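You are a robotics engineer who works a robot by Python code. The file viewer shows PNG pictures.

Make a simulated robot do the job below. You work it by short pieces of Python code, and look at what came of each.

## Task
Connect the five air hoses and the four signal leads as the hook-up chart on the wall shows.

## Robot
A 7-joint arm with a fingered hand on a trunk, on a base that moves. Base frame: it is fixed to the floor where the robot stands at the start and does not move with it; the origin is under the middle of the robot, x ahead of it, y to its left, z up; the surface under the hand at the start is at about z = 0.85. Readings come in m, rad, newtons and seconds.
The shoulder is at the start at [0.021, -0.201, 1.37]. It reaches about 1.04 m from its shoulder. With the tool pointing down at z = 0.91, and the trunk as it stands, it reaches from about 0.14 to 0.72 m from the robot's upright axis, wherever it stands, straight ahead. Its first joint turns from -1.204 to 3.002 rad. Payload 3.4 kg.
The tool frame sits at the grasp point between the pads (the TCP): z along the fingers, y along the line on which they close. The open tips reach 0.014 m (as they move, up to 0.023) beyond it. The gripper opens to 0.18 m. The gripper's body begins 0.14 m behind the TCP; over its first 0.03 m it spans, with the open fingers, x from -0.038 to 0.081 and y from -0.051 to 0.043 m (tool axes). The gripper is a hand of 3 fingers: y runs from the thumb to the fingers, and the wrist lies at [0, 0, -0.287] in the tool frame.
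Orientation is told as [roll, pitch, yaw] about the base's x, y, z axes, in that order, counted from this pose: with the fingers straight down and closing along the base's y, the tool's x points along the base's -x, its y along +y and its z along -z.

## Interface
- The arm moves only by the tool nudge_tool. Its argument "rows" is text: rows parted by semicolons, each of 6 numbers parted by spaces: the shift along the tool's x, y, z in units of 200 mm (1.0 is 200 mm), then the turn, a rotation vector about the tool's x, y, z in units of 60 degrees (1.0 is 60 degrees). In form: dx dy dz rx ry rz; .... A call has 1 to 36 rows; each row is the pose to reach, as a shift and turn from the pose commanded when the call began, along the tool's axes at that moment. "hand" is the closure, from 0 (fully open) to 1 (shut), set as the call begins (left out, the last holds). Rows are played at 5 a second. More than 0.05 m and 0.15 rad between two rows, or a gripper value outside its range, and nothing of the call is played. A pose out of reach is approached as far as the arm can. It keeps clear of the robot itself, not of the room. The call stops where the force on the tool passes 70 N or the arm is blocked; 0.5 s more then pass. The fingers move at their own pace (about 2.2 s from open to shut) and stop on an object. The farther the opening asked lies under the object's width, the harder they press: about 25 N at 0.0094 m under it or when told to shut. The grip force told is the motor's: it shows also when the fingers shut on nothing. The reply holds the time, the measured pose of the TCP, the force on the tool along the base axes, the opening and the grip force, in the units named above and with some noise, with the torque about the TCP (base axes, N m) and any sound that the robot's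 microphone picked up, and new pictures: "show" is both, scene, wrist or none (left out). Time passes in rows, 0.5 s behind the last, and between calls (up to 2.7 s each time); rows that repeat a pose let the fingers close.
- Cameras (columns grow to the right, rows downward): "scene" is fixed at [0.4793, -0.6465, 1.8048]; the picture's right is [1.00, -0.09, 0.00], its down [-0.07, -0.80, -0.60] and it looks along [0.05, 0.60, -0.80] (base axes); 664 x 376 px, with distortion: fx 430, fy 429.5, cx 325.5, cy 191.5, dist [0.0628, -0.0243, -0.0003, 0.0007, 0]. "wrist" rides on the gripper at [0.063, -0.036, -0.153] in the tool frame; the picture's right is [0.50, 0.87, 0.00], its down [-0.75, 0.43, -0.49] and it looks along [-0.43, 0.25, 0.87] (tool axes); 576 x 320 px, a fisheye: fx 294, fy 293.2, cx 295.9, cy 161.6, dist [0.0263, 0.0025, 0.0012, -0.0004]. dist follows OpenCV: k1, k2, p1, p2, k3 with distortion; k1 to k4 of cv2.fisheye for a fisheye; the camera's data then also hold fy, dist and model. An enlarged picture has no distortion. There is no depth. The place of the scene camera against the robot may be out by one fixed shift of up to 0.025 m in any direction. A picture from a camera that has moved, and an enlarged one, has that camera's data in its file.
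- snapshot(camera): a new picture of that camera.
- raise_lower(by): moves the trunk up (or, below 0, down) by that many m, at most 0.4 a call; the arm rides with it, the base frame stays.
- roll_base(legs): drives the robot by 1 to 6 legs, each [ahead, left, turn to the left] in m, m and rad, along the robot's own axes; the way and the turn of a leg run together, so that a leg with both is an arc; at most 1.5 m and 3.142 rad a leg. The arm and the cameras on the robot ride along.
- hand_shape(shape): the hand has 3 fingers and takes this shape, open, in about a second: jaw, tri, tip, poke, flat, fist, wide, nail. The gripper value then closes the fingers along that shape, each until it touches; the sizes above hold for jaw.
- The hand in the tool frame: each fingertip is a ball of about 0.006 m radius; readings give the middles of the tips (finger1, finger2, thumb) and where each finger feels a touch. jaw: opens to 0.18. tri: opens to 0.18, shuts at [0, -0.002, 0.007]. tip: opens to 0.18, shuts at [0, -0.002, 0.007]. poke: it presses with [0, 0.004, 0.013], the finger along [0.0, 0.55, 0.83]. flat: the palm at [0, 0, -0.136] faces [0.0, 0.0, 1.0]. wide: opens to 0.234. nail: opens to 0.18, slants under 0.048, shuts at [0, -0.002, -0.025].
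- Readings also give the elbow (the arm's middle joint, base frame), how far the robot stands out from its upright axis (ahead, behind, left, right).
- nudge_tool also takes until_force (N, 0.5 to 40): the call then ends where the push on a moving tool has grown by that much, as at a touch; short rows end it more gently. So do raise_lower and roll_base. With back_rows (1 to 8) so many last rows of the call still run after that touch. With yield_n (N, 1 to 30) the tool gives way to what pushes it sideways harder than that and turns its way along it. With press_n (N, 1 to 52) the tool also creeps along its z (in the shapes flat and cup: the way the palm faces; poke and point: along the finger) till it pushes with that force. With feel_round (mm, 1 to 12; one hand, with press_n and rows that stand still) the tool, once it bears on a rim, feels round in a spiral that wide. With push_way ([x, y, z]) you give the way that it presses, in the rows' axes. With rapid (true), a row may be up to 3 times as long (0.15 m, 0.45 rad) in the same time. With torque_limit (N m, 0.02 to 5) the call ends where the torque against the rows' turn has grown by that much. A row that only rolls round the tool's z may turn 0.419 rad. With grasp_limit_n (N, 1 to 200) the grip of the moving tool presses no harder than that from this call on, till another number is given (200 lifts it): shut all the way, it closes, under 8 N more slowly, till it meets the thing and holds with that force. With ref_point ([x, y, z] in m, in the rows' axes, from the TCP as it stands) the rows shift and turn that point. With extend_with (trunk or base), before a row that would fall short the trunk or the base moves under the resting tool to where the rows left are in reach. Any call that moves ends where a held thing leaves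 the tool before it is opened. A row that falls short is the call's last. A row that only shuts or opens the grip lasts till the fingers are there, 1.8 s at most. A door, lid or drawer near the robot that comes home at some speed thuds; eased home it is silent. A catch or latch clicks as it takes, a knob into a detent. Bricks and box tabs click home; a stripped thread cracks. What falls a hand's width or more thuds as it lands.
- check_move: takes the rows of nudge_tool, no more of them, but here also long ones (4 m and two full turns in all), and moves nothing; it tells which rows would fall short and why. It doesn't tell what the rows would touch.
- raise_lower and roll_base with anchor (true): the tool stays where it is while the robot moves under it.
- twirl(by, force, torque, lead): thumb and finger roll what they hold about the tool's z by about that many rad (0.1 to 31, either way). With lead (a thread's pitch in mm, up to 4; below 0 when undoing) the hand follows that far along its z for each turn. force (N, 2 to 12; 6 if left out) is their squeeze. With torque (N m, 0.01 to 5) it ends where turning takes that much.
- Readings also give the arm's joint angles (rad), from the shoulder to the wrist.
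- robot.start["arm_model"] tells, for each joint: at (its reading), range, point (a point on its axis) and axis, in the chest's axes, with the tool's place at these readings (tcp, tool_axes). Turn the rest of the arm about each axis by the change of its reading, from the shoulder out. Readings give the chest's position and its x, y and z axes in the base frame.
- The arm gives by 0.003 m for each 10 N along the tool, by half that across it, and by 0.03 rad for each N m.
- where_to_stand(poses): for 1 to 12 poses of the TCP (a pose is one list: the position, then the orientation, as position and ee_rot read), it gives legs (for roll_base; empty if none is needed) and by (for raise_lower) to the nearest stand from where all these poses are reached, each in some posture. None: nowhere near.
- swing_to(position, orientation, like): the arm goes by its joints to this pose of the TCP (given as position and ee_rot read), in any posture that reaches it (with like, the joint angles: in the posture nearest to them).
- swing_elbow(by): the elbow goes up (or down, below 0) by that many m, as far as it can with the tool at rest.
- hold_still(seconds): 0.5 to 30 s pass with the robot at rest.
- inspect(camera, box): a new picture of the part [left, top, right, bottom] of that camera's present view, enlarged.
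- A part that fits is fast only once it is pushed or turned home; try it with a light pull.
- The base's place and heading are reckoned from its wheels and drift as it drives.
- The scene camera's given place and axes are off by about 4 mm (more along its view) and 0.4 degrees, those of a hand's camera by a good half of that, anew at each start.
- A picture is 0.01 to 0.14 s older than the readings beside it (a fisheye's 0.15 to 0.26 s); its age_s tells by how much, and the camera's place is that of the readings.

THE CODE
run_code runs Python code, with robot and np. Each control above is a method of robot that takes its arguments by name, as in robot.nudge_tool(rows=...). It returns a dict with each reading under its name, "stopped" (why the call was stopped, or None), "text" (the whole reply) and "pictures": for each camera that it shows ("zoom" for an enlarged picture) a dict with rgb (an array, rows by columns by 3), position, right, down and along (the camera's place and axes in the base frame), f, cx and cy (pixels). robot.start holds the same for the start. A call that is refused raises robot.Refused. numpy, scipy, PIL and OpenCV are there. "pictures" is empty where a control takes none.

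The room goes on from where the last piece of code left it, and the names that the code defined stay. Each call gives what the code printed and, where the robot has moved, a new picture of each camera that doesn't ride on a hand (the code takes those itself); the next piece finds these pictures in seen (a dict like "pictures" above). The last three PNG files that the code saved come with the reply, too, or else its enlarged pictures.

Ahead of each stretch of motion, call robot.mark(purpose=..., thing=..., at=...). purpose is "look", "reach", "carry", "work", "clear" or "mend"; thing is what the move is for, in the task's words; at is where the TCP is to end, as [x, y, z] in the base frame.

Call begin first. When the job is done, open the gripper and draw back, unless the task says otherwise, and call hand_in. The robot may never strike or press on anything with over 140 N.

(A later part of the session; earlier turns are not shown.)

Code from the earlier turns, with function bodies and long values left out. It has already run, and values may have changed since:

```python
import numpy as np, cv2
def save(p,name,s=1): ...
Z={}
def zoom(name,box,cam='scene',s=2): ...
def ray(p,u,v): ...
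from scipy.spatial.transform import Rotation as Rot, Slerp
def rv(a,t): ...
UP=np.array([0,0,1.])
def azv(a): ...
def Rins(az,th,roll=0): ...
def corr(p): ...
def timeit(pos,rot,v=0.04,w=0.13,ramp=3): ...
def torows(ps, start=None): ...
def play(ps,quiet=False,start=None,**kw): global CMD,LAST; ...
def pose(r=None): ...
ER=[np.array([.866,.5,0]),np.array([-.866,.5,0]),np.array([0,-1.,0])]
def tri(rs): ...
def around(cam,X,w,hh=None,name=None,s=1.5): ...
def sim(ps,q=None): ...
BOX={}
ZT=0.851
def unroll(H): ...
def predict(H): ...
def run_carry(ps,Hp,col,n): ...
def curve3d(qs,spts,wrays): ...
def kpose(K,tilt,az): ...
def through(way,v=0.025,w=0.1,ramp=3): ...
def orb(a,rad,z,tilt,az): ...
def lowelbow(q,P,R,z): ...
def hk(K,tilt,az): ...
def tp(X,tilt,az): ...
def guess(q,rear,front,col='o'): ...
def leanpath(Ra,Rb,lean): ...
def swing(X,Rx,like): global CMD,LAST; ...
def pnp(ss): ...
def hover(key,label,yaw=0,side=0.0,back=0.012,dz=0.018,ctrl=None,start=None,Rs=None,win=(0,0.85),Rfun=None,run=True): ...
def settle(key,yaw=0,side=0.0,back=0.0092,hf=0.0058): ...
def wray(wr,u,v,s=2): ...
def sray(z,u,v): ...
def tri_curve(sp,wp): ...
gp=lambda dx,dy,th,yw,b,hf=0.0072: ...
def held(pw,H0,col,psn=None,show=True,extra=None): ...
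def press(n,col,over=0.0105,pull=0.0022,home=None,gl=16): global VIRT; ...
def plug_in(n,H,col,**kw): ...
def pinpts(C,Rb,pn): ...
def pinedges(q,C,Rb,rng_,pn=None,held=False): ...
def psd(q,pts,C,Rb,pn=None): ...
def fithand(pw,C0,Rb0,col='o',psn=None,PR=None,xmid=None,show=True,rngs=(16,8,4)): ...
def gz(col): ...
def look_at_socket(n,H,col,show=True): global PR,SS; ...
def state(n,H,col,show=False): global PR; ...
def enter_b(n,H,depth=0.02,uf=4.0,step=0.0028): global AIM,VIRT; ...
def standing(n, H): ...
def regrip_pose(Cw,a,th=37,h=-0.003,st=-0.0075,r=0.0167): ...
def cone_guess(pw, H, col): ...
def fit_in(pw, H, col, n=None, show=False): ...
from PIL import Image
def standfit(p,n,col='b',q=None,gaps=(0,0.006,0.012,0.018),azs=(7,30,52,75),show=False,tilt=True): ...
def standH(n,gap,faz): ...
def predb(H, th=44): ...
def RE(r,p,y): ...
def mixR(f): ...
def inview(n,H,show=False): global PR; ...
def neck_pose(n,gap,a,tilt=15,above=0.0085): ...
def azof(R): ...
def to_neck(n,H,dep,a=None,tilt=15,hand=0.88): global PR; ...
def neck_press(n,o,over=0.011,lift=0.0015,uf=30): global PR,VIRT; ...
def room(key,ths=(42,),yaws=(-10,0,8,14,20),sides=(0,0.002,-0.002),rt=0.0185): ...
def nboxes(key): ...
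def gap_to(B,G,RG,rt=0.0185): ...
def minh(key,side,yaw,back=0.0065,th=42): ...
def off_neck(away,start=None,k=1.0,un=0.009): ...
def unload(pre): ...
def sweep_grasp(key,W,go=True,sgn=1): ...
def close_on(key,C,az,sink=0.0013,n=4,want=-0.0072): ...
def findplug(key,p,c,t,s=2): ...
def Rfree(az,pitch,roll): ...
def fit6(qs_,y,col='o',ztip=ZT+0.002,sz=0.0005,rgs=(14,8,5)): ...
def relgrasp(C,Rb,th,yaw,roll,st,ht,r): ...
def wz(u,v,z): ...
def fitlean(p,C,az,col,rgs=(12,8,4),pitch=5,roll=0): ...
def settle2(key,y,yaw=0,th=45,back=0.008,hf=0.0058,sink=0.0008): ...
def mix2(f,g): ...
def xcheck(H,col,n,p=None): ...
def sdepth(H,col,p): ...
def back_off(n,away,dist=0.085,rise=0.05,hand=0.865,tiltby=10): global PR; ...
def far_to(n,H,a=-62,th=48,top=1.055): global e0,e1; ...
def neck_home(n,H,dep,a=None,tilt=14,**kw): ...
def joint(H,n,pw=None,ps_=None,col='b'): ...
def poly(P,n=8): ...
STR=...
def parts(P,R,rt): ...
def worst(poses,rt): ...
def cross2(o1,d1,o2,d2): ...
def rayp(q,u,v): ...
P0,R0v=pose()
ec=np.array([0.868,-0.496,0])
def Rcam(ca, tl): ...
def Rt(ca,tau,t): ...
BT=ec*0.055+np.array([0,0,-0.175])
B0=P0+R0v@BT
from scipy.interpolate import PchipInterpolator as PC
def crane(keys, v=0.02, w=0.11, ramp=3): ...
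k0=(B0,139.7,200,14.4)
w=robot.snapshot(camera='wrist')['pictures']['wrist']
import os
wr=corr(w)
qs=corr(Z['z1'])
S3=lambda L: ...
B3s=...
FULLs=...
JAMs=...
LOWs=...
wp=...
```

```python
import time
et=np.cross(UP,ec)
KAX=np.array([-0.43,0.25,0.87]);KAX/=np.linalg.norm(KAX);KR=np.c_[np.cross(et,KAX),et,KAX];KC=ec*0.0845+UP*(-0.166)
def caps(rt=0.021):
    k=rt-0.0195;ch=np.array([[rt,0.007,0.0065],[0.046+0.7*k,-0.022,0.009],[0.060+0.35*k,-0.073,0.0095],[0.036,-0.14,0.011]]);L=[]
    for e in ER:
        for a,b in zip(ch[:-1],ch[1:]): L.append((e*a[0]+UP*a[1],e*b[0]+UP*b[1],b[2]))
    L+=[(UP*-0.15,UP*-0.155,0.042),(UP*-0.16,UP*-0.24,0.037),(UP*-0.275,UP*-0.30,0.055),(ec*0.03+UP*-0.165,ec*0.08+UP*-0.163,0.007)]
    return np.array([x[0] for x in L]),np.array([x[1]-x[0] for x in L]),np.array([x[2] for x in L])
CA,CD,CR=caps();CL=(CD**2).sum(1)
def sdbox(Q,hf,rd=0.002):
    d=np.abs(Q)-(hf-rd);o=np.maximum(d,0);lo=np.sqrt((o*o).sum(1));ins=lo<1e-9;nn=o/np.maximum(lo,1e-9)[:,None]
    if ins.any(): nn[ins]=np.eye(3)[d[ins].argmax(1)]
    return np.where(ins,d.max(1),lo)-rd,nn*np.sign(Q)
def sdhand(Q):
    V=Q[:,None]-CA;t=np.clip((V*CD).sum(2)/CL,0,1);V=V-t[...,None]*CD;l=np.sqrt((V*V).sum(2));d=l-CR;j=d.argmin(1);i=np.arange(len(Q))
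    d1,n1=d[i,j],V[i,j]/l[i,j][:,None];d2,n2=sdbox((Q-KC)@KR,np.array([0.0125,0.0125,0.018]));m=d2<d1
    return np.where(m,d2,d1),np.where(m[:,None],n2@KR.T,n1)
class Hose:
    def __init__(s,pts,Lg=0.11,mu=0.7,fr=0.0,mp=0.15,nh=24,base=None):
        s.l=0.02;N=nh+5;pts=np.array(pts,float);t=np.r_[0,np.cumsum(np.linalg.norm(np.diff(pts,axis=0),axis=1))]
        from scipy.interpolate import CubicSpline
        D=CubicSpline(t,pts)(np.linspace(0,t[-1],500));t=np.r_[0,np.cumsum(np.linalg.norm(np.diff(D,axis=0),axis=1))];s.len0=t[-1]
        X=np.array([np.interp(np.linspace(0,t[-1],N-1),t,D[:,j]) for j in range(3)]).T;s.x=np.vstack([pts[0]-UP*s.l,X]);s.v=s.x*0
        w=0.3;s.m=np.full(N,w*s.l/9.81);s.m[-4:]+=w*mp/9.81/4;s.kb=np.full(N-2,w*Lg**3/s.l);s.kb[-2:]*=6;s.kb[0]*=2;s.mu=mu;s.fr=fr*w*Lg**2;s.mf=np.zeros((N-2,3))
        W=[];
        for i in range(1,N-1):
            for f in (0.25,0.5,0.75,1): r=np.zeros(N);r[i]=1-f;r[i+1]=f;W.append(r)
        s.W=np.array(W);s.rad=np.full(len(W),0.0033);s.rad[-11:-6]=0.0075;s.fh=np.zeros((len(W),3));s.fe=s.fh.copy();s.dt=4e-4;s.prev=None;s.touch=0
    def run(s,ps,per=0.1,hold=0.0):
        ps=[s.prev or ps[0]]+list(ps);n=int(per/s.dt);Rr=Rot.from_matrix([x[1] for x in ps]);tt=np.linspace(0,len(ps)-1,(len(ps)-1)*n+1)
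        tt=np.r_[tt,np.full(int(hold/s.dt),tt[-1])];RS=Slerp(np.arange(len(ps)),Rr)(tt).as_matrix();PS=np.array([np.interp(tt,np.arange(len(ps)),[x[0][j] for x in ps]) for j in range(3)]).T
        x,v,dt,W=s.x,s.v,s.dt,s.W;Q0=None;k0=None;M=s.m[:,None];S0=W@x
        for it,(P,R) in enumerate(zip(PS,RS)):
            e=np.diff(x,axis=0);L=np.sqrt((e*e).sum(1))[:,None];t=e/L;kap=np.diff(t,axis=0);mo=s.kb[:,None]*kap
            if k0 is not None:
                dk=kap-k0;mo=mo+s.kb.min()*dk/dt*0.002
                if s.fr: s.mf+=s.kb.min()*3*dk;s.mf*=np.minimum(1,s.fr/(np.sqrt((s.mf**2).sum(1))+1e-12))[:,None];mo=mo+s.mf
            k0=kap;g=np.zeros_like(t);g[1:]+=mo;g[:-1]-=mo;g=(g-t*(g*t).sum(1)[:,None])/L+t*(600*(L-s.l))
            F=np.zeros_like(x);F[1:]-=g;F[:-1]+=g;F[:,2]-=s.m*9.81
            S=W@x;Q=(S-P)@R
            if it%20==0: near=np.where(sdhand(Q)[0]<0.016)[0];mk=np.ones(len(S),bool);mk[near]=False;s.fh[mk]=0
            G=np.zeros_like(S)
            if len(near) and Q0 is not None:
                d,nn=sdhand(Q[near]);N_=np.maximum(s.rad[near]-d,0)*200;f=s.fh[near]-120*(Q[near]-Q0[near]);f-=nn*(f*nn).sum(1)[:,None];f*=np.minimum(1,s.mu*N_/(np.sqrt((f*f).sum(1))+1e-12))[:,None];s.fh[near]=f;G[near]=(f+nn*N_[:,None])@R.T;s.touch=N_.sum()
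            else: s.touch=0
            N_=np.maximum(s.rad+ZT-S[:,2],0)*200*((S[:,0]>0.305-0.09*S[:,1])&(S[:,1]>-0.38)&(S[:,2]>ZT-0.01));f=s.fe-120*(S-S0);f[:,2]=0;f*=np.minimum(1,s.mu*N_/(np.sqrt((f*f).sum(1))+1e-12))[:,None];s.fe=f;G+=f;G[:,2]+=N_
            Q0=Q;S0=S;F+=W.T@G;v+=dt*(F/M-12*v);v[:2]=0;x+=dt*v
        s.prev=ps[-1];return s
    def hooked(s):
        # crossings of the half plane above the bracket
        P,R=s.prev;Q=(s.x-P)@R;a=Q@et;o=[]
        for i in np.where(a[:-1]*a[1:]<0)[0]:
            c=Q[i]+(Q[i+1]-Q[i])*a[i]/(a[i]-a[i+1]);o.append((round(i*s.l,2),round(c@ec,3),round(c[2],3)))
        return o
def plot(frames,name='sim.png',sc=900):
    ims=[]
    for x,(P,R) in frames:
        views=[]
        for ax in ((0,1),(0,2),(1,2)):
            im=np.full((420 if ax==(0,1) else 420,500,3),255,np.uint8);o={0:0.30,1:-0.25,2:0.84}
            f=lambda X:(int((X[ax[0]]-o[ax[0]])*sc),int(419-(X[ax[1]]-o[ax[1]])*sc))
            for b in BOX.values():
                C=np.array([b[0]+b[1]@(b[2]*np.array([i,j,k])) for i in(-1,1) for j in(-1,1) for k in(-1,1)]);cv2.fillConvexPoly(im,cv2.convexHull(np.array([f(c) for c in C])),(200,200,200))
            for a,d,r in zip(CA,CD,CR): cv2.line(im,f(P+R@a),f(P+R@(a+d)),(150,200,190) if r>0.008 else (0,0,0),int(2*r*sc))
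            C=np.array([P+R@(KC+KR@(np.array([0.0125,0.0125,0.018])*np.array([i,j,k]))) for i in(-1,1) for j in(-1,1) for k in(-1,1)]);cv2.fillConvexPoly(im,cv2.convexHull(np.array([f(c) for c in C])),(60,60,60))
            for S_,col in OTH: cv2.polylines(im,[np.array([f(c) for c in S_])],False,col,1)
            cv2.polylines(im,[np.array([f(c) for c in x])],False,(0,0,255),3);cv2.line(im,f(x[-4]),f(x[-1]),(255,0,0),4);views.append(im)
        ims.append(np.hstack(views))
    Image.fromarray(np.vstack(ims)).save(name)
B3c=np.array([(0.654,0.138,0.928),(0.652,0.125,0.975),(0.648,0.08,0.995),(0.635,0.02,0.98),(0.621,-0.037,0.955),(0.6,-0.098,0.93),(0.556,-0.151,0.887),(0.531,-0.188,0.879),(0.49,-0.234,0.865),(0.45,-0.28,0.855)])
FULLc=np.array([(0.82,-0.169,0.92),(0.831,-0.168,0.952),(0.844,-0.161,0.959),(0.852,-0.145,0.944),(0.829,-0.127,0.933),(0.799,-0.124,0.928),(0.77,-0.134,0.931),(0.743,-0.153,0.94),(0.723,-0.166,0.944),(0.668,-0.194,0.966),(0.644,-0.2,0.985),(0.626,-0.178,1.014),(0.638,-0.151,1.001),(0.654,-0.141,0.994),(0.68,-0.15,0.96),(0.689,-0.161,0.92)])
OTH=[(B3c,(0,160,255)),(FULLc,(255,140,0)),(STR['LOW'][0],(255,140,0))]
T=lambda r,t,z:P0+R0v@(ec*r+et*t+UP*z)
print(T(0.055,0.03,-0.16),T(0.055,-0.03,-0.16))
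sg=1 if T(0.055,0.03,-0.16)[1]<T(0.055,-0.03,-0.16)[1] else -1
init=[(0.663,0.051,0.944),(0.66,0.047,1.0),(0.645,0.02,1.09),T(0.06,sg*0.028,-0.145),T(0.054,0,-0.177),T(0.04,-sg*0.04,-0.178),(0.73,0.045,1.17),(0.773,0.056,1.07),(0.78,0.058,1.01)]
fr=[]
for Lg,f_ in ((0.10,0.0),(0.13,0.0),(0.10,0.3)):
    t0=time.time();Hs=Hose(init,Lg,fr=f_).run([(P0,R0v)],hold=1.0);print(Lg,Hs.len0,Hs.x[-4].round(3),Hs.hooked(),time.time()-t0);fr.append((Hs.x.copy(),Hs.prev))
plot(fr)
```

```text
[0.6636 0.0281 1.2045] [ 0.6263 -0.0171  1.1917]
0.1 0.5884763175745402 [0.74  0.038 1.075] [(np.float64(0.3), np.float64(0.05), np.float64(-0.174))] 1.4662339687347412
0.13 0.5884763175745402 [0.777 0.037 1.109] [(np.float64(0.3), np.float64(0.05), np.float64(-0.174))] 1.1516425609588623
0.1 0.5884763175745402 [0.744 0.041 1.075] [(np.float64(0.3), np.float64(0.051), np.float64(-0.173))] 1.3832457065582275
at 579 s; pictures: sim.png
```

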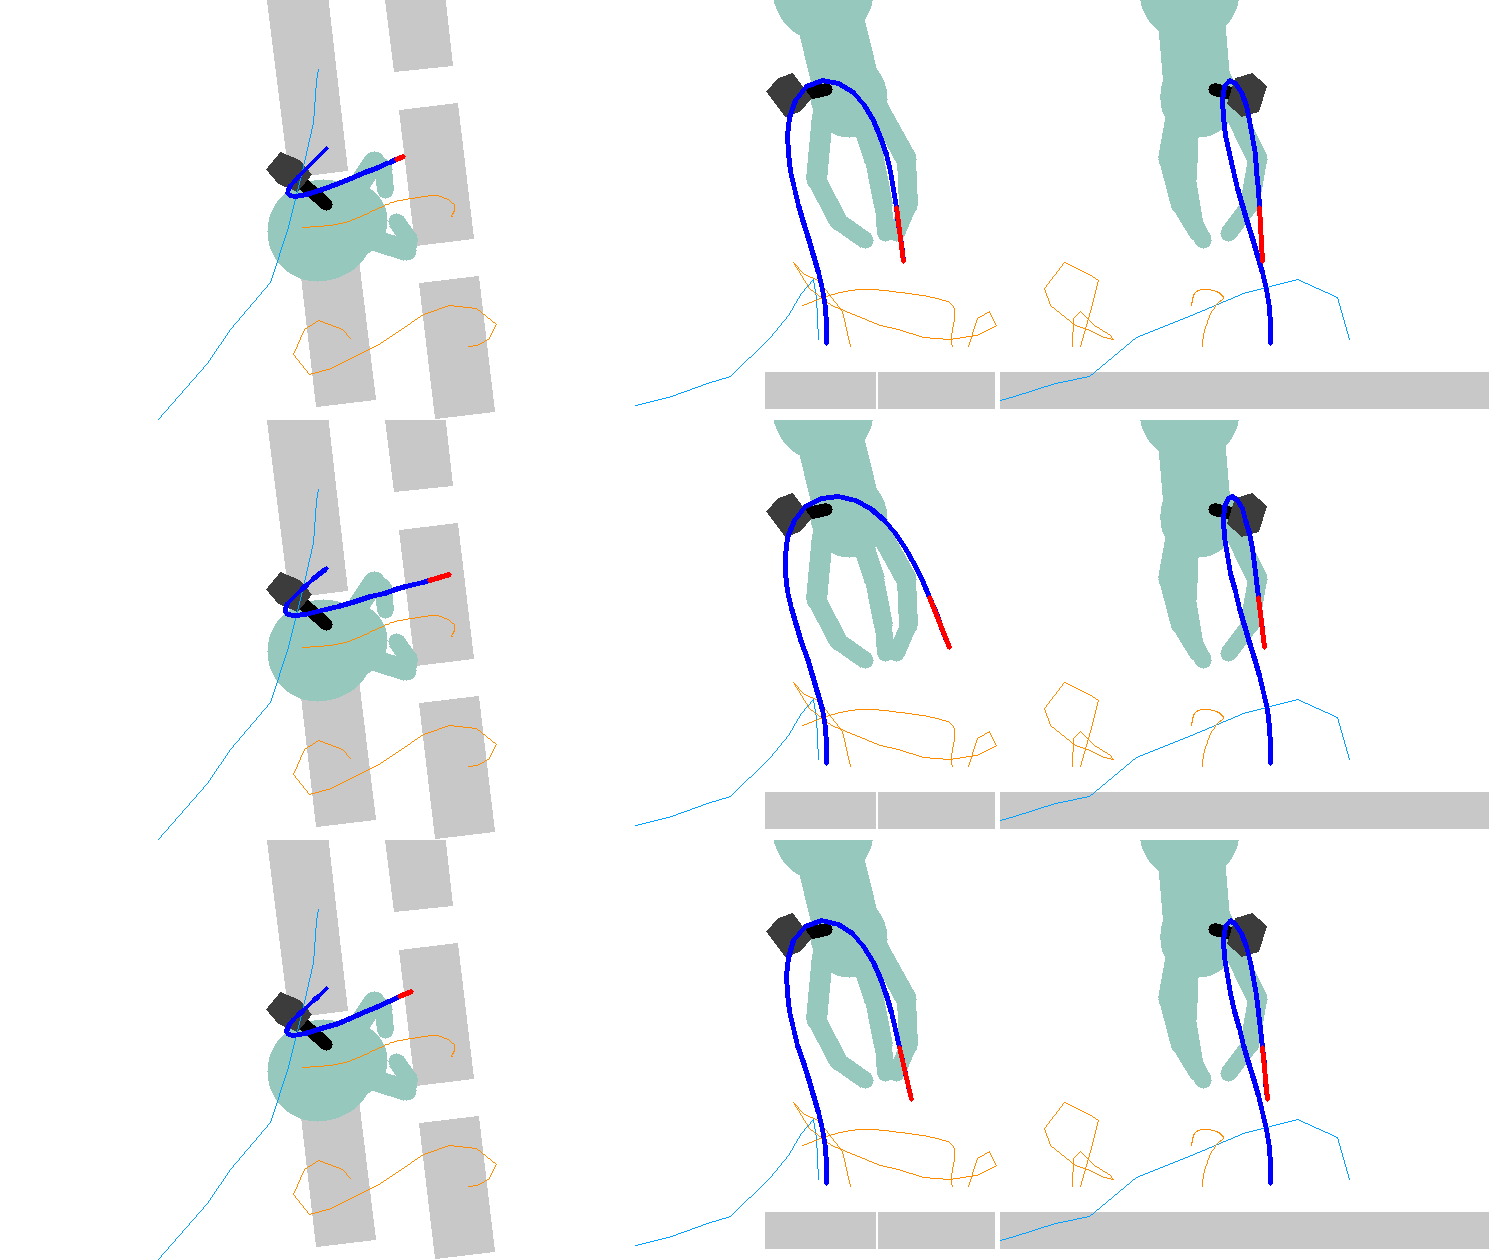

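```python
import copy
PARS=[dict(Lg=0.115,fr=0.0,mu=0.8),dict(Lg=0.115,fr=0.25,mu=0.8),dict(Lg=0.13,fr=0.1,mu=0.4)]
H0s=[Hose(init,nh=26,**p).run([(P0,R0v)],hold=0.8) for p in PARS]
for x in H0s: print(x.x[-4].round(3),x.hooked())
def trial(stages,hs,per=0.06,show=None):
    fr=[]
    for j,h_ in enumerate(hs):
        h_=copy.deepcopy(h_);out=[]
        for keys in stages:
            h_.run(crane(keys,v=0.02,w=0.1,ramp=2),per=per,hold=0.15);out.append((h_.x[-1].round(3).tolist(),[tuple(map(float,c)) for c in h_.hooked()],round(h_.x[:,2].max(),3)))
            if j==show: fr.append((h_.x.copy(),h_.prev))
        print(j,out)
    if fr: plot(fr)
k1=((0.61,0.02,1.225),75,-120,10);k2=((0.53,0.04,1.17),5,-80,22);k3=((0.52,0.05,1.03),-10,-75,30);k4=((0.45,0.08,1.02),-10,-75,30)
t0=time.time();trial([[k0,k1,k2],[k2,k3],[k3,k4]],H0s,show=1);print(time.time()-t0)
print(sim(crane([k0,k1,k2,k3,k4],v=0.04,w=0.14))[:,[4,5,6,7]].round(2).tolist())
```

```text
[0.751 0.035 1.042] [(np.float64(0.3), np.float64(0.052), np.float64(-0.174))]
[0.758 0.035 1.045] [(np.float64(0.3), np.float64(0.052), np.float64(-0.173))]
[0.772 0.038 1.059] [(np.float64(0.3), np.float64(0.052), np.float64(-0.174))]
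0 [([0.517, -0.064, 0.915], [(0.18, 0.137, -0.095), (0.3, 0.051, -0.174)], np.float64(1.17)), ([0.482, -0.058, 0.854], [(0.04, 0.207, -0.138), (0.16, 0.122, -0.234)], np.float64(1.07)), ([0.488, -0.051, 0.858], [(0.06, 0.257, -0.184), (0.18, 0.148, -0.203)], np.float64(1.025))]
1 [([0.611, -0.057, 0.93], [(0.16, 0.128, -0.075), (0.3, 0.057, -0.174)], np.float64(1.169)), ([0.56, -0.081, 0.854], [(0.02, 0.208, -0.133), (0.28, 0.045, -0.19)], np.float64(1.08)), ([0.557, -0.087, 0.857], [(0.04, 0.264, -0.178), (0.26, 0.069, -0.179)], np.float64(1.044))]
2 [([0.501, -0.08, 0.931], [(0.16, 0.158, -0.09), (0.32, 0.055, -0.174)], np.float64(1.17)), ([0.455, -0.08, 0.854], [(0.04, 0.206, -0.138), (0.16, 0.116, -0.229)], np.float64(1.074)), ([0.451, -0.09, 0.854], [(0.04, 0.263, -0.182), (0.24, 0.095, -0.196)], np.float64(1.036))]
11.64031982421875
[[1.41, -1.2, 0.7, 0.0], [1.42, -1.21, 0.79, 0.0], [1.43, -1.22, 0.93, 0.0], [1.45, -1.23, 1.07, 0.0], [1.46, -1.24, 1.21, 0.0], [1.47, -1.24, 1.36, 0.0], [1.48, -1.25, 1.5, 0.0], [1.49, -1.25, 1.66, 0.0], [1.5, -1.25, 1.81, 0.0], [1.52, -1.25, 1.96, 0.0], [1.52, -1.25, 2.12, 0.0], [1.53, -1.24, 2.28, 0.0], [1.53, -1.22, 2.44, 0.0], [1.53, -1.2, 2.6, 0.0], [1.53, -1.18, 2.76, 0.0], [1.53, -1.15, 2.92, 0.0], [1.52, -1.12, 2.98, 0.03], [1.51, -1.09, 2.98, 0.07], [1.49, -1.06, 2.98, 0.11], [1.43, -1.01, 2.98, 0.13], [1.38, -1.01, 2.98, 0.14], [1.29, -1.09, 2.98, 0.13], [1.08, -1.46, 2.98, 0.1], [0.76, -1.91, 2.98, 0.02], [0.68, -1.97, 2.98, 0.0]]
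at 579 s; pictures: sim.png
```

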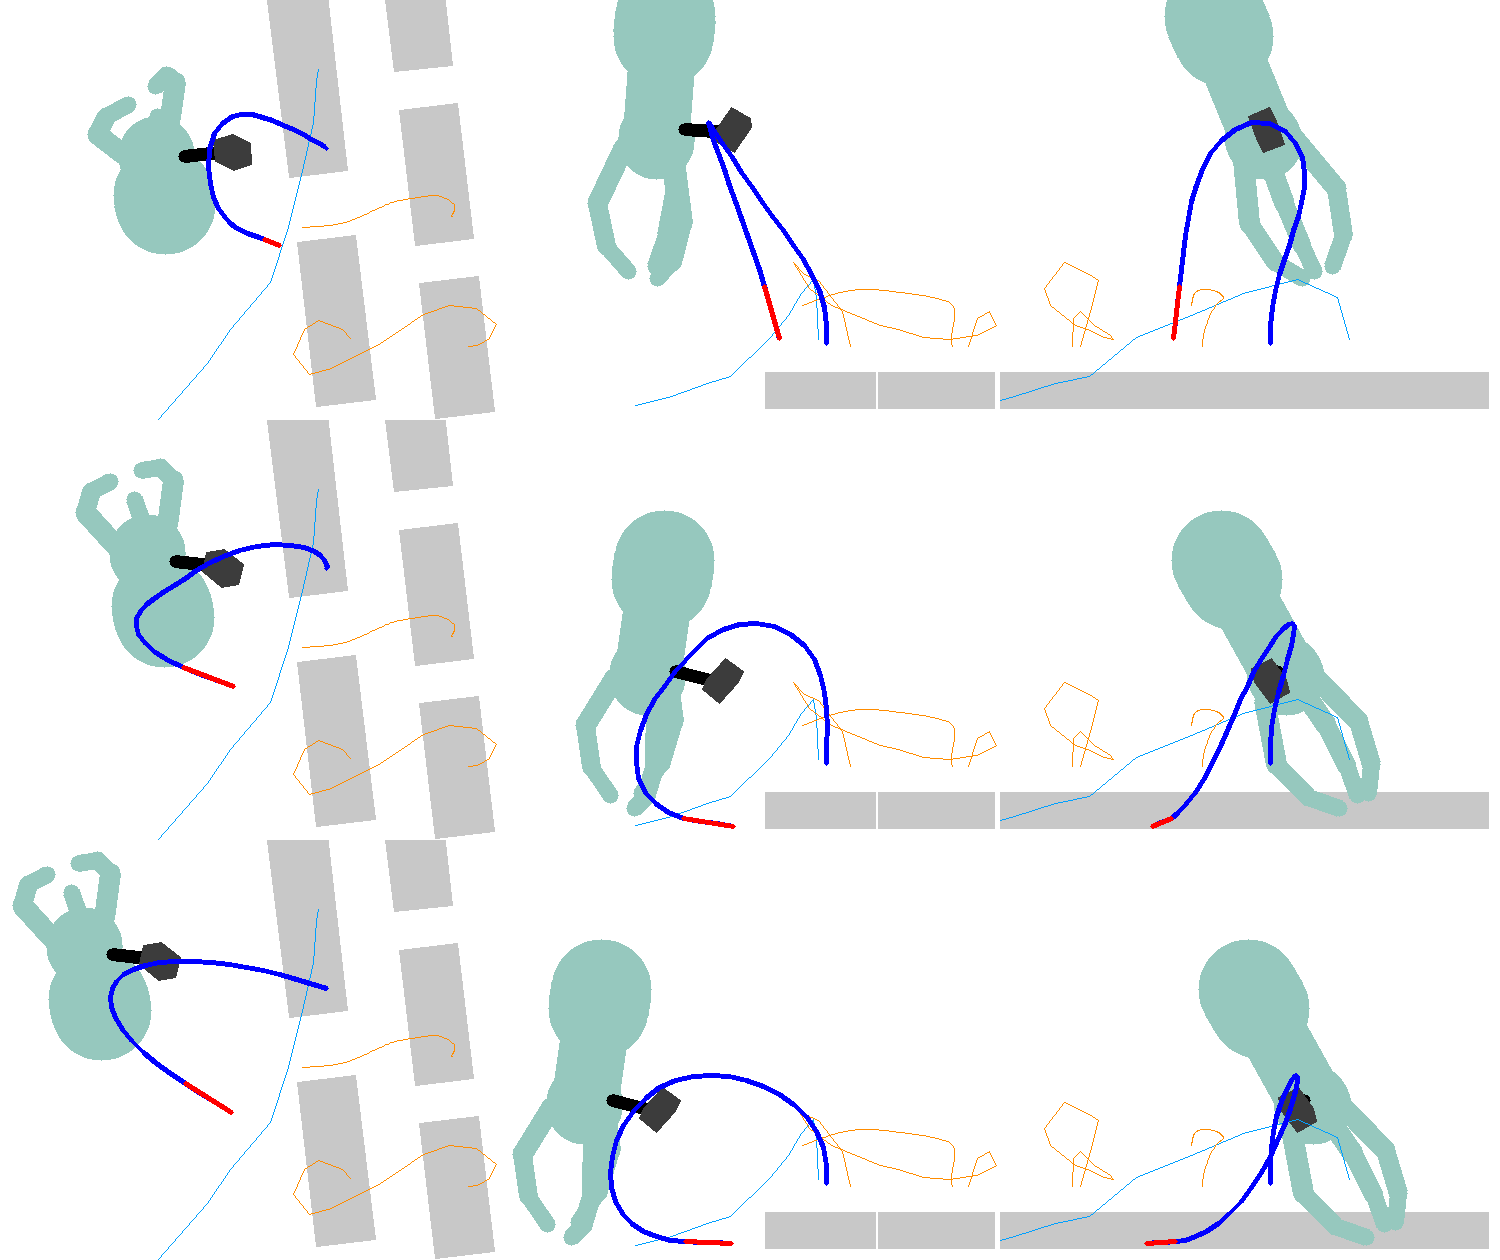

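```python
def hpts(rt=0.021):
    A,D,r_=caps(rt);X=np.concatenate([A+D*f for f in np.linspace(0,1,7)]);rr_=np.tile(r_,7)
    K=np.array([KC+KR@(np.array([0.0105,0.0105,0.016])*np.array([i,j,k])) for i in(-1,1) for j in(-1,1) for k in(-1,1)]);return np.vstack([X,K]),np.r_[rr_,np.full(8,0.003)]
HX,HRD=hpts()
def dense(C,ds=0.005):
    C=np.array(C,float);t=np.r_[0,np.cumsum(np.linalg.norm(np.diff(C,axis=0),axis=1))];return PC(t,C)(np.arange(0,t[-1],ds))
B3d=dense(B3c)
def lowB(xy,ca,tau,t,m=0.014):
    R=Rt(ca,tau,t);return (xy[0],xy[1],ZT+m-(((HX-BT)@R.T)[:,2]-HRD).min())
def gapto(ps,S,r_=0.0033): return round(min((np.linalg.norm((P+HX@R.T)[:,None]-S[None],axis=2).min(1)-HRD-r_).min() for P,R in ps)*1000)
res_=[]
for ca in (0,15,30):
  for tau in (-90,-45,0,30):
    for t in (30,42):
        Bl=lowB((0.525,0.03),ca,tau,t)
        keys=[k0,((0.61,0.02,1.225),80,-120,8),((0.53,0.03,1.17),ca+10,tau,t*0.45),(Bl,ca,tau,t)]
        ps=crane(keys,v=0.045,w=0.145);tx=robot.check_move(rows=torows(ps)[0])['text'];P,R=ps[-1]
        print(ca,tau,t,len(ps),'B z %.3f knob'%Bl[2],(P+R@(ec*0.081-UP*0.189)).round(3),gapto(ps,B3d),tx[:95].replace('\n',' | '))
```

```text
0 -90 30 21 B z 1.041 knob [0.551 0.023 1.053] 52 every row is in reach | fingertips at the last pose, as now bent (base frame): [[0.479, 0.108, 0.
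0 -90 42 22 B z 1.021 knob [0.551 0.021 1.032] 52 every row is in reach | fingertips at the last pose, as now bent (base frame): [[0.479, 0.14, 0.8
0 -45 30 22 B z 1.022 knob [0.554 0.027 1.025] 52 would fall short: row 17, 18, 19, 20, 21 (row 17: joint 7 at its end (1 is at the shoulder); sh
0 -45 42 22 B z 0.997 knob [0.554 0.027 0.995] 52 every row is in reach | fingertips at the last pose, as now bent (base frame): [[0.397, 0.097, 0.
0 0 30 22 B z 1.009 knob [0.555 0.03  1.009] 52 would fall short: row 17, 18, 19, 20, 21, 22 (row 17: joint 3, 7 at its end (1 is at the should
0 0 42 23 B z 0.980 knob [0.554 0.03  0.973] 52 would fall short: row 18, 19, 20 (row 18: joint 3, 7 at its end (1 is at the shoulder); short b
0 30 30 22 B z 1.017 knob [0.554 0.032 1.018] 52 would fall short: row 16, 17, 18, 19, 20, 21, 22 (row 16: joint 7 at its end (1 is at the shoul
0 30 42 23 B z 0.990 knob [0.554 0.032 0.985] 52 would fall short: row 17, 18, 19, 20, 21, 22, 23 (row 17: joint 7 at its end (1 is at the shoul
15 -90 30 19 B z 1.046 knob [0.55  0.029 1.062] 52 every row is in reach | fingertips at the last pose, as now bent (base frame): [[0.485, 0.098, 0.
15 -90 42 20 B z 1.029 knob [0.55  0.026 1.044] 52 every row is in reach | fingertips at the last pose, as now bent (base frame): [[0.485, 0.132, 0.
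15 -45 30 20 B z 1.028 knob [0.554 0.033 1.034] 52 every row is in reach | fingertips at the last pose, as now bent (base frame): [[0.421, 0.067, 0.
15 -45 42 20 B z 1.005 knob [0.554 0.032 1.007] 52 every row is in reach | fingertips at the last pose, as now bent (base frame): [[0.4, 0.088, 0.87
15 0 30 20 B z 1.013 knob [0.554 0.037 1.012] 52 every row is in reach | fingertips at the last pose, as now bent (base frame): [[0.399, 0.003, 0.
15 0 42 21 B z 0.984 knob [0.553 0.037 0.977] 52 every row is in reach | fingertips at the last pose, as now bent (base frame): [[0.373, 0.003, 0.
15 30 30 20 B z 1.012 knob [0.553 0.039 1.012] 52 would fall short: row 17, 18, 19, 20 (row 17: joint 3, 7 at its end (1 is at the shoulder); sho
15 30 42 21 B z 0.984 knob [0.553 0.038 0.977] 52 every row is in reach | fingertips at the last pose, as now bent (base frame): [[0.39, -0.051, 0.
30 -90 30 18 B z 1.051 knob [0.548 0.034 1.069] 52 every row is in reach | fingertips at the last pose, as now bent (base frame): [[0.493, 0.09, 0.8
30 -90 42 18 B z 1.035 knob [0.548 0.03  1.054] 52 every row is in reach | fingertips at the last pose, as now bent (base frame): [[0.493, 0.125, 0.
30 -45 30 18 B z 1.035 knob [0.552 0.039 1.043] 52 every row is in reach | fingertips at the last pose, as now bent (base frame): [[0.428, 0.058, 0.
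30 -45 42 19 B z 1.013 knob [0.553 0.038 1.019] 52 every row is in reach | fingertips at the last pose, as now bent (base frame): [[0.406, 0.081, 0.
30 0 30 18 B z 1.017 knob [0.551 0.043 1.018] 52 every row is in reach | fingertips at the last pose, as now bent (base frame): [[0.406, -0.006, 0
30 0 42 19 B z 0.990 knob [0.551 0.043 0.985] 52 every row is in reach | fingertips at the last pose, as now bent (base frame): [[0.379, -0.006, 0
30 30 30 19 B z 1.009 knob [0.551 0.045 1.009] 52 every row is in reach | fingertips at the last pose, as now bent (base frame): [[0.419, -0.049, 0
30 30 42 20 B z 0.980 knob [0.55  0.044 0.973] 52 every row is in reach | fingertips at the last pose, as now bent (base frame): [[0.398, -0.061, 0
at 579 s; pictures: scene
```

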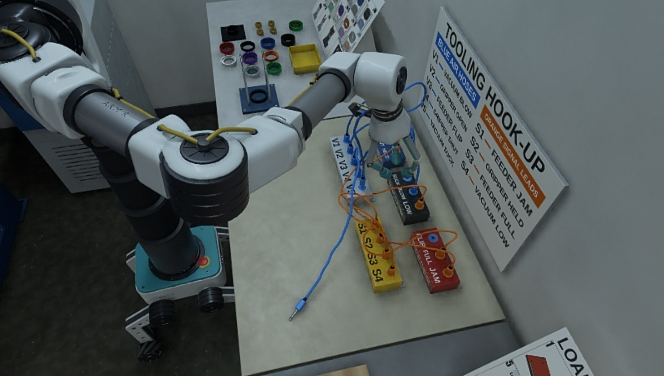

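```python
ORG=np.vstack([dense(FULLc),STR['LOW'][0],dense([(0.636,-0.037,0.966),(0.62,-0.04,0.95),(0.60,-0.04,0.95),(0.6,0.0,0.95),(0.62,0.06,0.95)])])
def trial(stages,hs,per=0.06,show=None):
    fr=[]
    for j,h_ in enumerate(hs):
        h_=copy.deepcopy(h_);out=[];g3=go=1
        for keys in stages:
            ps=crane(keys,v=0.02,w=0.1,ramp=2)
            for i in range(0,len(ps),3):
                h_.run(ps[i:i+3],per=per);S=h_.W[-60:]@h_.x;g3=min(g3,np.linalg.norm(S[:,None]-B3d,axis=2).min());go=min(go,np.linalg.norm(S[:,None]-ORG,axis=2).min())
            h_.run([ps[-1]],per=0.02,hold=0.15)
            c=[c for c in h_.hooked() if c[2]<-0.15 and c[1]<0.2];c=min(c,key=lambda c:c[1]) if c else ()
            out.append(' tip %s x %s F %.2f'%(h_.x[-1].round(3).tolist(),tuple(map(float,c[1:])),h_.touch))
            if j==show: fr.append((h_.x.copy(),h_.prev))
        print(j,'|'.join(out),'B3 %d org %d'%(g3*1000,go*1000))
    if fr: plot(fr)
k1=((0.60,0.03,1.235),80,-120,8)
for ca,tau,t in [(15,0,42),(20,-45,42),(30,20,42)]:
    k2=((0.50,0.04,1.20),ca+5,tau,t*0.35);Bl=np.array(lowB((0.53,0.04),ca,tau,t))
    k3=((0.49,0.04,1.11),ca+3,tau,t*0.65);k4=(Bl,ca,tau,t);k5=(Bl+np.array([-0.03,0.09,0.0]),ca,tau,t);k6=(Bl+np.array([-0.04,0.15,0.12]),ca+20,tau,t*0.8)
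    print(ca,tau,t);trial([[k0,k1,k2],[k2,k3,k4],[k4,k5],[k5,k6]],H0s,show=1 if ca==15 else None)
```

```text
15 0 42
0  tip [0.52, -0.088, 0.998] x (0.046, -0.177) F 1.33| tip [0.474, -0.158, 0.862] x (0.053, -0.251) F 0.22| tip [0.474, -0.158, 0.859] x () F 0.04| tip [0.475, -0.158, 0.859] x () F 0.00 B3 63 org 33
1  tip [0.619, -0.036, 0.999] x (0.062, -0.176) F 0.62| tip [0.588, -0.105, 0.858] x (0.041, -0.181) F 0.30| tip [0.579, -0.116, 0.861] x () F 0.03| tip [0.579, -0.116, 0.861] x () F 0.00 B3 12 org 24
2  tip [0.504, -0.104, 1.01] x (0.058, -0.173) F 0.57| tip [0.377, -0.177, 0.857] x (0.042, -0.182) F 0.17| tip [0.402, -0.19, 0.86] x () F 0.00| tip [0.402, -0.19, 0.86] x () F 0.00 B3 92 org 53
20 -45 42
0  tip [0.518, -0.083, 0.993] x (0.046, -0.176) F 0.87| tip [0.458, -0.134, 0.858] x (0.041, -0.187) F 0.07| tip [0.477, -0.133, 0.859] x () F 0.00| tip [0.477, -0.133, 0.859] x () F 0.00 B3 76 org 32
1  tip [0.615, -0.041, 1.003] x (0.061, -0.178) F 0.83| tip [0.576, -0.108, 0.855] x (0.043, -0.182) F 0.16| tip [0.568, -0.118, 0.861] x () F 0.01| tip [0.568, -0.118, 0.861] x () F 0.00 B3 25 org 31
2  tip [0.503, -0.108, 1.016] x (0.051, -0.174) F 0.56| tip [0.421, -0.161, 0.857] x (0.045, -0.181) F 0.10| tip [0.438, -0.166, 0.86] x () F 0.00| tip [0.436, -0.166, 0.86] x () F 0.00 B3 85 org 53
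30 20 42
0  tip [0.55, -0.084, 1.002] x (0.046, -0.178) F 1.24| tip [0.541, -0.16, 0.86] x () F 0.23| tip [0.537, -0.163, 0.859] x () F 0.05| tip [0.538, -0.163, 0.859] x () F 0.00 B3 15 org 33
1  tip [0.626, -0.028, 1.006] x (0.059, -0.178) F 0.90| tip [0.636, -0.088, 0.857] x (0.041, -0.181) F 0.18| tip [0.628, -0.101, 0.861] x () F 0.02| tip [0.628, -0.101, 0.861] x () F 0.00 B3 13 org 11
2  tip [0.525, -0.111, 1.021] x (0.053, -0.174) F 0.60| tip [0.435, -0.204, 0.856] x (0.046, -0.183) F 0.17| tip [0.46, -0.21, 0.86] x () F 0.00| tip [0.46, -0.21, 0.86] x () F 0.00 B3 37 org 53
at 579 s; pictures: sim.png
```

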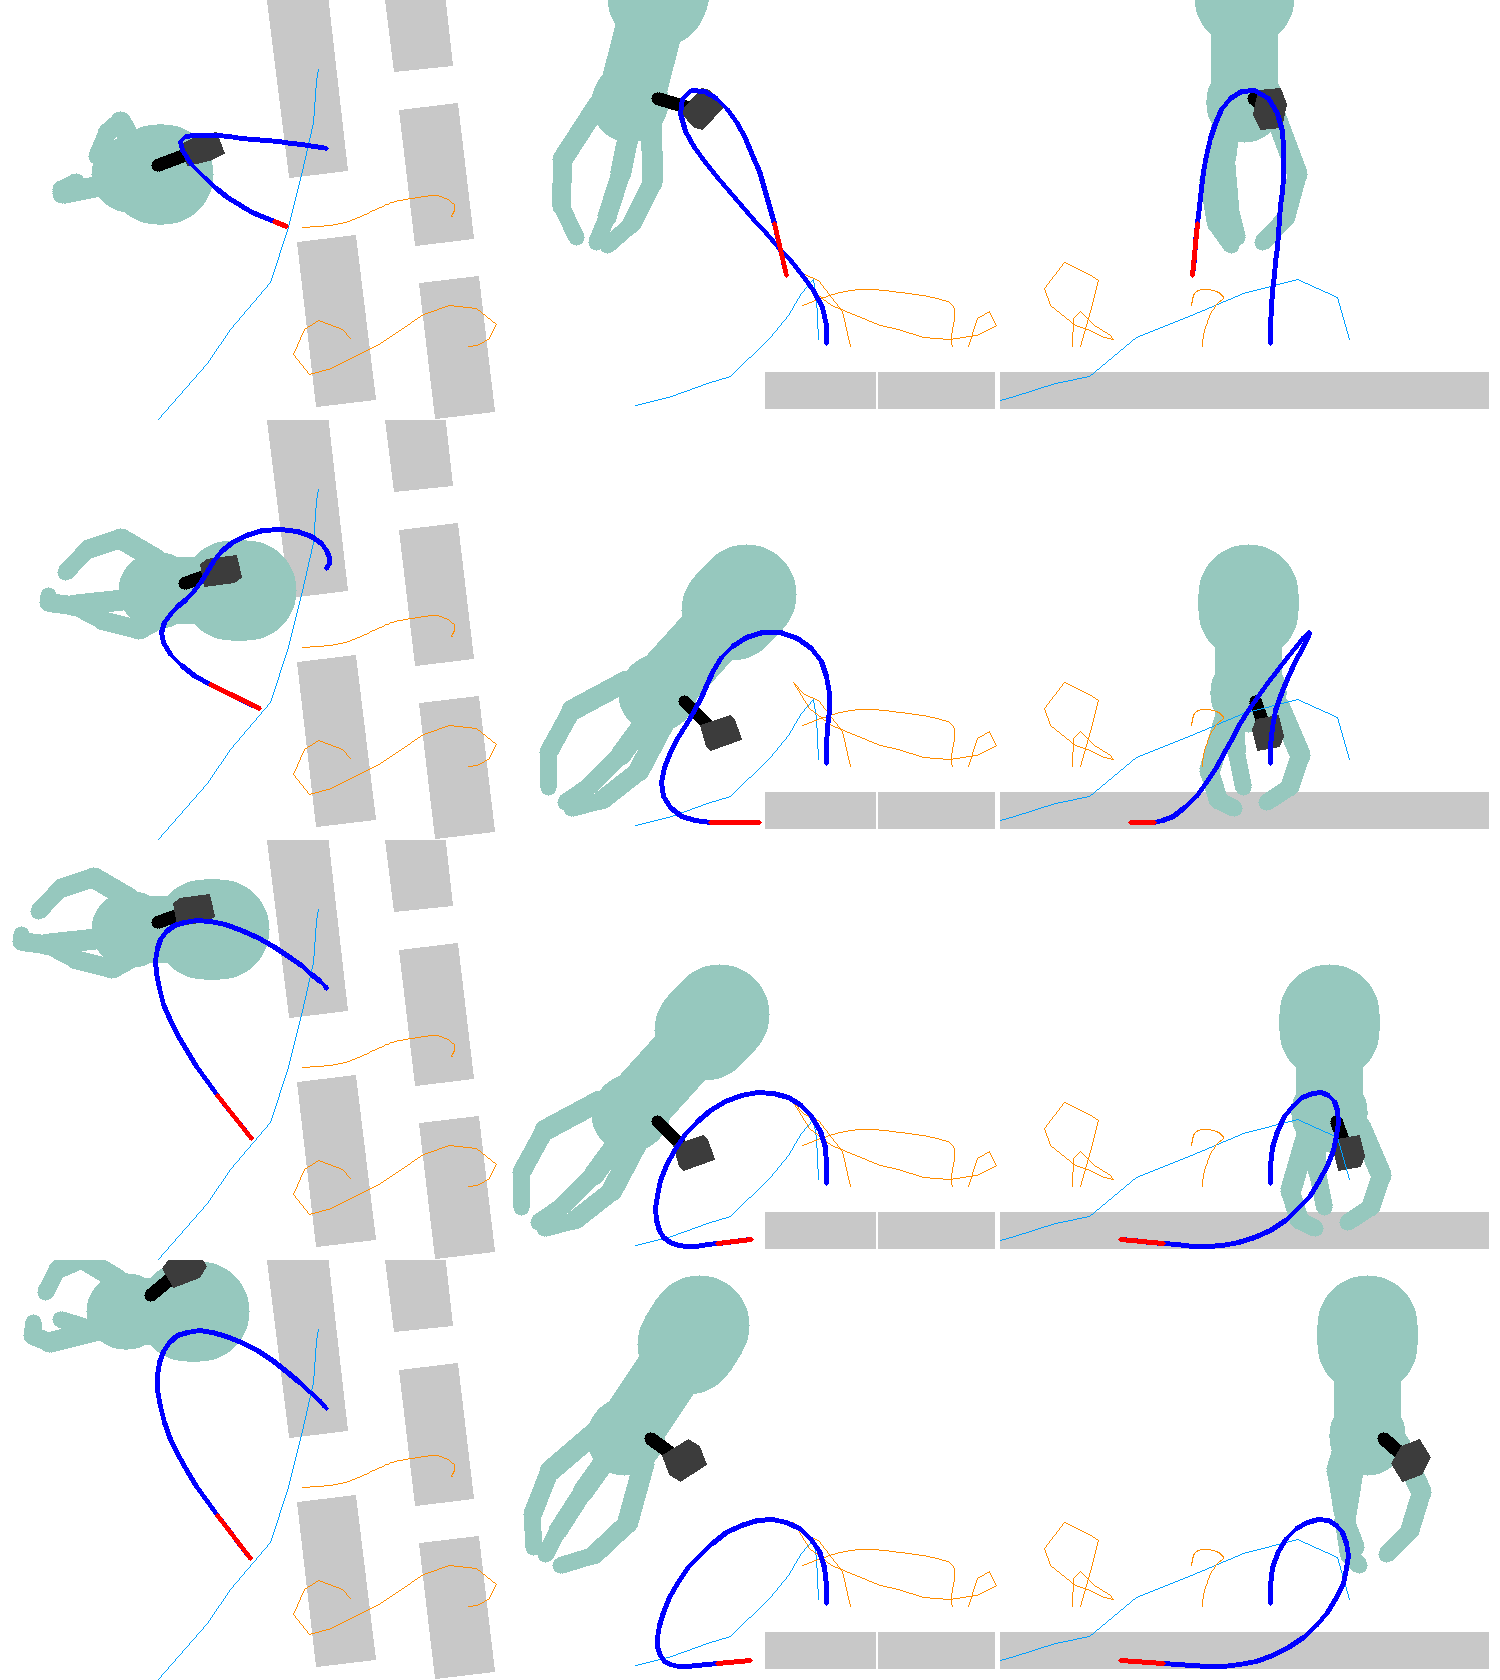

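```python
ca,tau,t=18,-45,42
k1=((0.605,0.025,1.228),80,-120,8);k2=((0.51,0.055,1.185),ca+4,tau,t*0.4)
ps=crane([k0,k1,k2],v=0.02,w=0.1);tx=robot.check_move(rows=torows(ps)[0])['text'];print(len(ps),tx[:40],gapto(ps,B3d),gapto(ps,ORG,0.002),max(np.linalg.norm(P+R@BT-np.array([0.663,0.051,0.944])) for P,R in ps))
trial([[k0,k1,k2]],H0s)
if 'every row' in tx:
    robot.mark(purpose='mend',thing='V5 air hose caught on the camera bracket',at=ps[-1][0].round(4).tolist())
    r=play(ps,show='wrist');print(r.get('heard'));save(r['pictures']['wrist'],'w.png',2)
    around('scene',np.array([0.57,0.0,1.05]),260,name='z1',s=2)
```

```text
24 every row is in reach
fingertips at the  54 43 0.2918367399367632
0  tip [0.527, -0.07, 0.964] x (0.047, -0.178) F 1.02 B3 48 org 21
1  tip [0.614, -0.037, 0.976] x (0.057, -0.179) F 0.68 B3 36 org 19
2  tip [0.512, -0.095, 0.982] x (0.049, -0.174) F 0.53 B3 79 org 46
time: 585.2 | position: [0.4239, 0.0693, 1.0227] | ee_rot: [-0.185, -0.233, 3.024] | force: [-0.5, -1.0, -0.6] | torque: [0.06, 0.1, -0.01] | width: 0.0245 | gripper_force: 0.0 | fingertips: [[0.0153, 0.0082, 0.0081], [-0.0159, 0.0084, 0.0067], [0.0009, -0.0195, 0.0064]] | joint angles: [2.164, 0.918, -2.466, 2.367, 1.829, -0.878, 3.012] | joints allow a turn about the tool's z of: [0.0, -5.934]
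  n 24 err [-0.5586 -1.9957  0.2726] [ 0.2715  0.1007 -0.1166] stopped None
None
at 586 s; pictures: scene, w.png, z1.png
```

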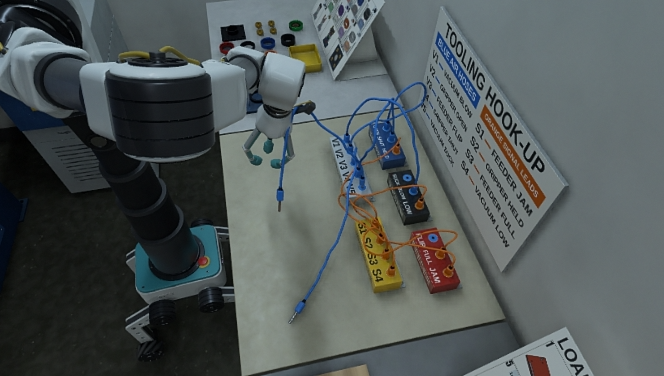

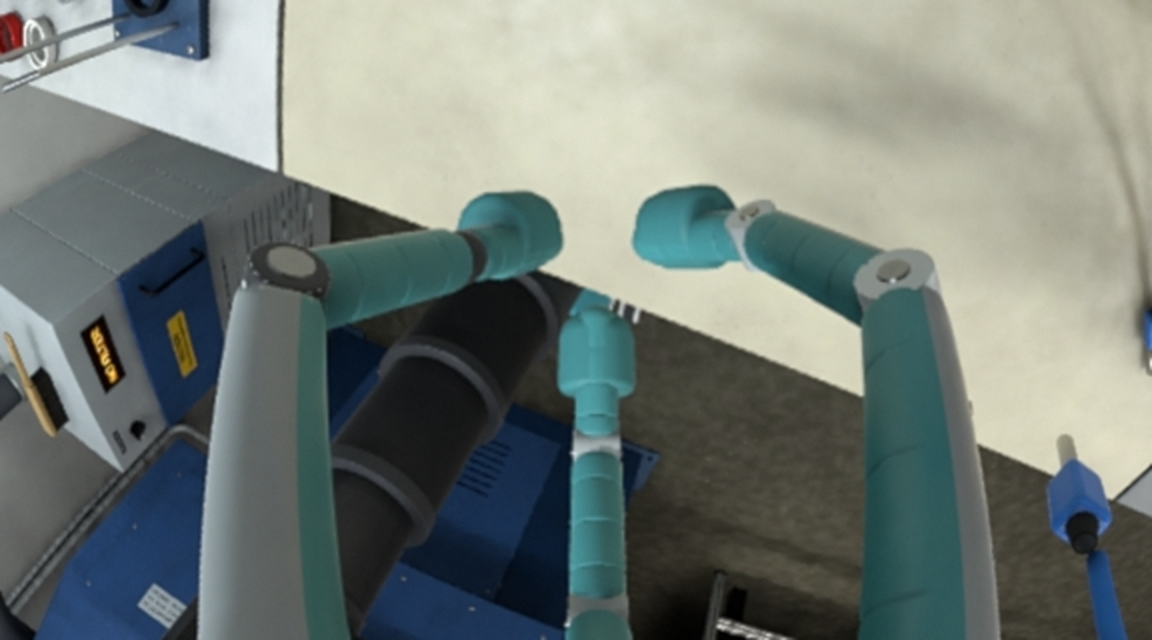

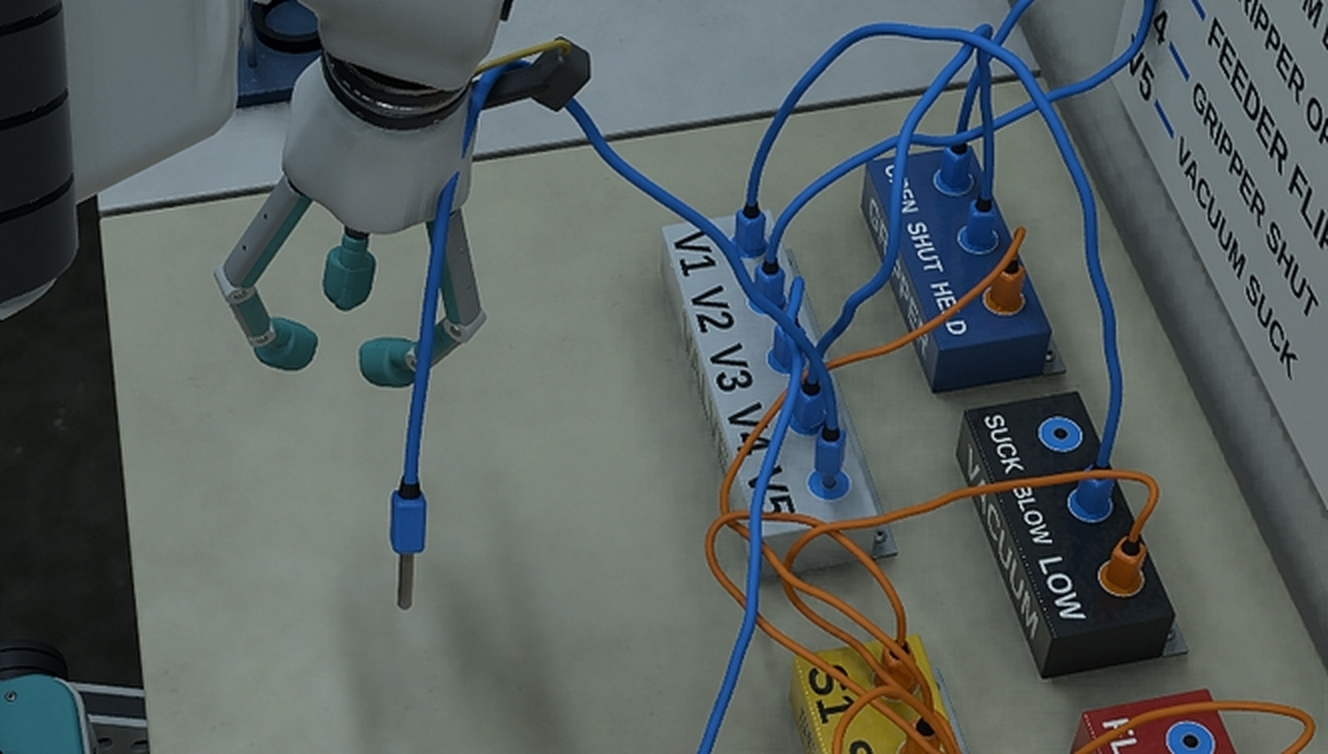

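```python
wr=corr(r['pictures']['wrist']);qs=corr(Z['z1'])
w=robot.snapshot(camera='wrist')['pictures']['wrist'];wr=corr(w);save(w,'w.png',2)
sr=lambda u,v,s=2:(qs['position'],ray(qs,(u+.5)/s-.5,(v+.5)/s-.5))
print('tip',tri([sr(405,605),wray(wr,1065,440)]),'rear',tri([sr(410,484),wray(wr,1085,545)]))
P1,R1=pose();print(P1+R1@BT)
for Lg,f_,mu in ((0.13,0.0,0.3),(0.14,0.1,0.3),(0.15,0.1,0.2),(0.13,0.1,0.15)):
    h_=Hose(init,nh=26,Lg=Lg,fr=f_,mu=mu).run([(P0,R0v)],hold=0.6);a_=h_.x[-4].round(3);h_.run(crane([k0,k1,k2],v=0.02,w=0.1,ramp=2),per=0.06,hold=0.5);print(Lg,f_,mu,a_,h_.x[-4].round(3),h_.x[-1].round(3),h_.hooked()[-1])
```

```text
tip (array([ 0.449 , -0.0934,  1.0201]), [np.float64(0.001947883984893418), np.float64(0.001947883984893278)]) rear (array([ 0.4556, -0.0693,  1.075 ]), [np.float64(0.0009008818948394148), np.float64(0.0009008818948392138)])
[0.5098 0.054  1.1847]
0.13 0.0 0.3 [0.77  0.038 1.059] [ 0.475 -0.059  1.031] [ 0.471 -0.073  0.973] (np.float64(0.32), np.float64(0.051), np.float64(-0.174))
0.14 0.1 0.3 [0.857 0.023 0.91 ] [0.587 0.044 0.934] [0.572 0.002 0.945] (np.float64(0.28), np.float64(0.272), np.float64(0.028))
Traceback (most recent call last):
  File "code298", line 7, in <module>
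    h_=Hose(init,nh=26,Lg=Lg,fr=f_,mu=mu).run([(P0,R0v)],hold=0.6);a_=h_.x[-4].round(3);h_.run(crane([k0,k1,k2],v=0.02,w=0.1,ramp=2),per=0.06,hold=0.5);print(Lg,f_,mu,a_,h_.x[-4].round(3),h_.x[-1].round(3),h_.hooked()[-1])
                                                                                                                                                                                                              ~~~~~~~~~~~^^^^
IndexError: list index out of range
at 586 s; pictures: w.png
```

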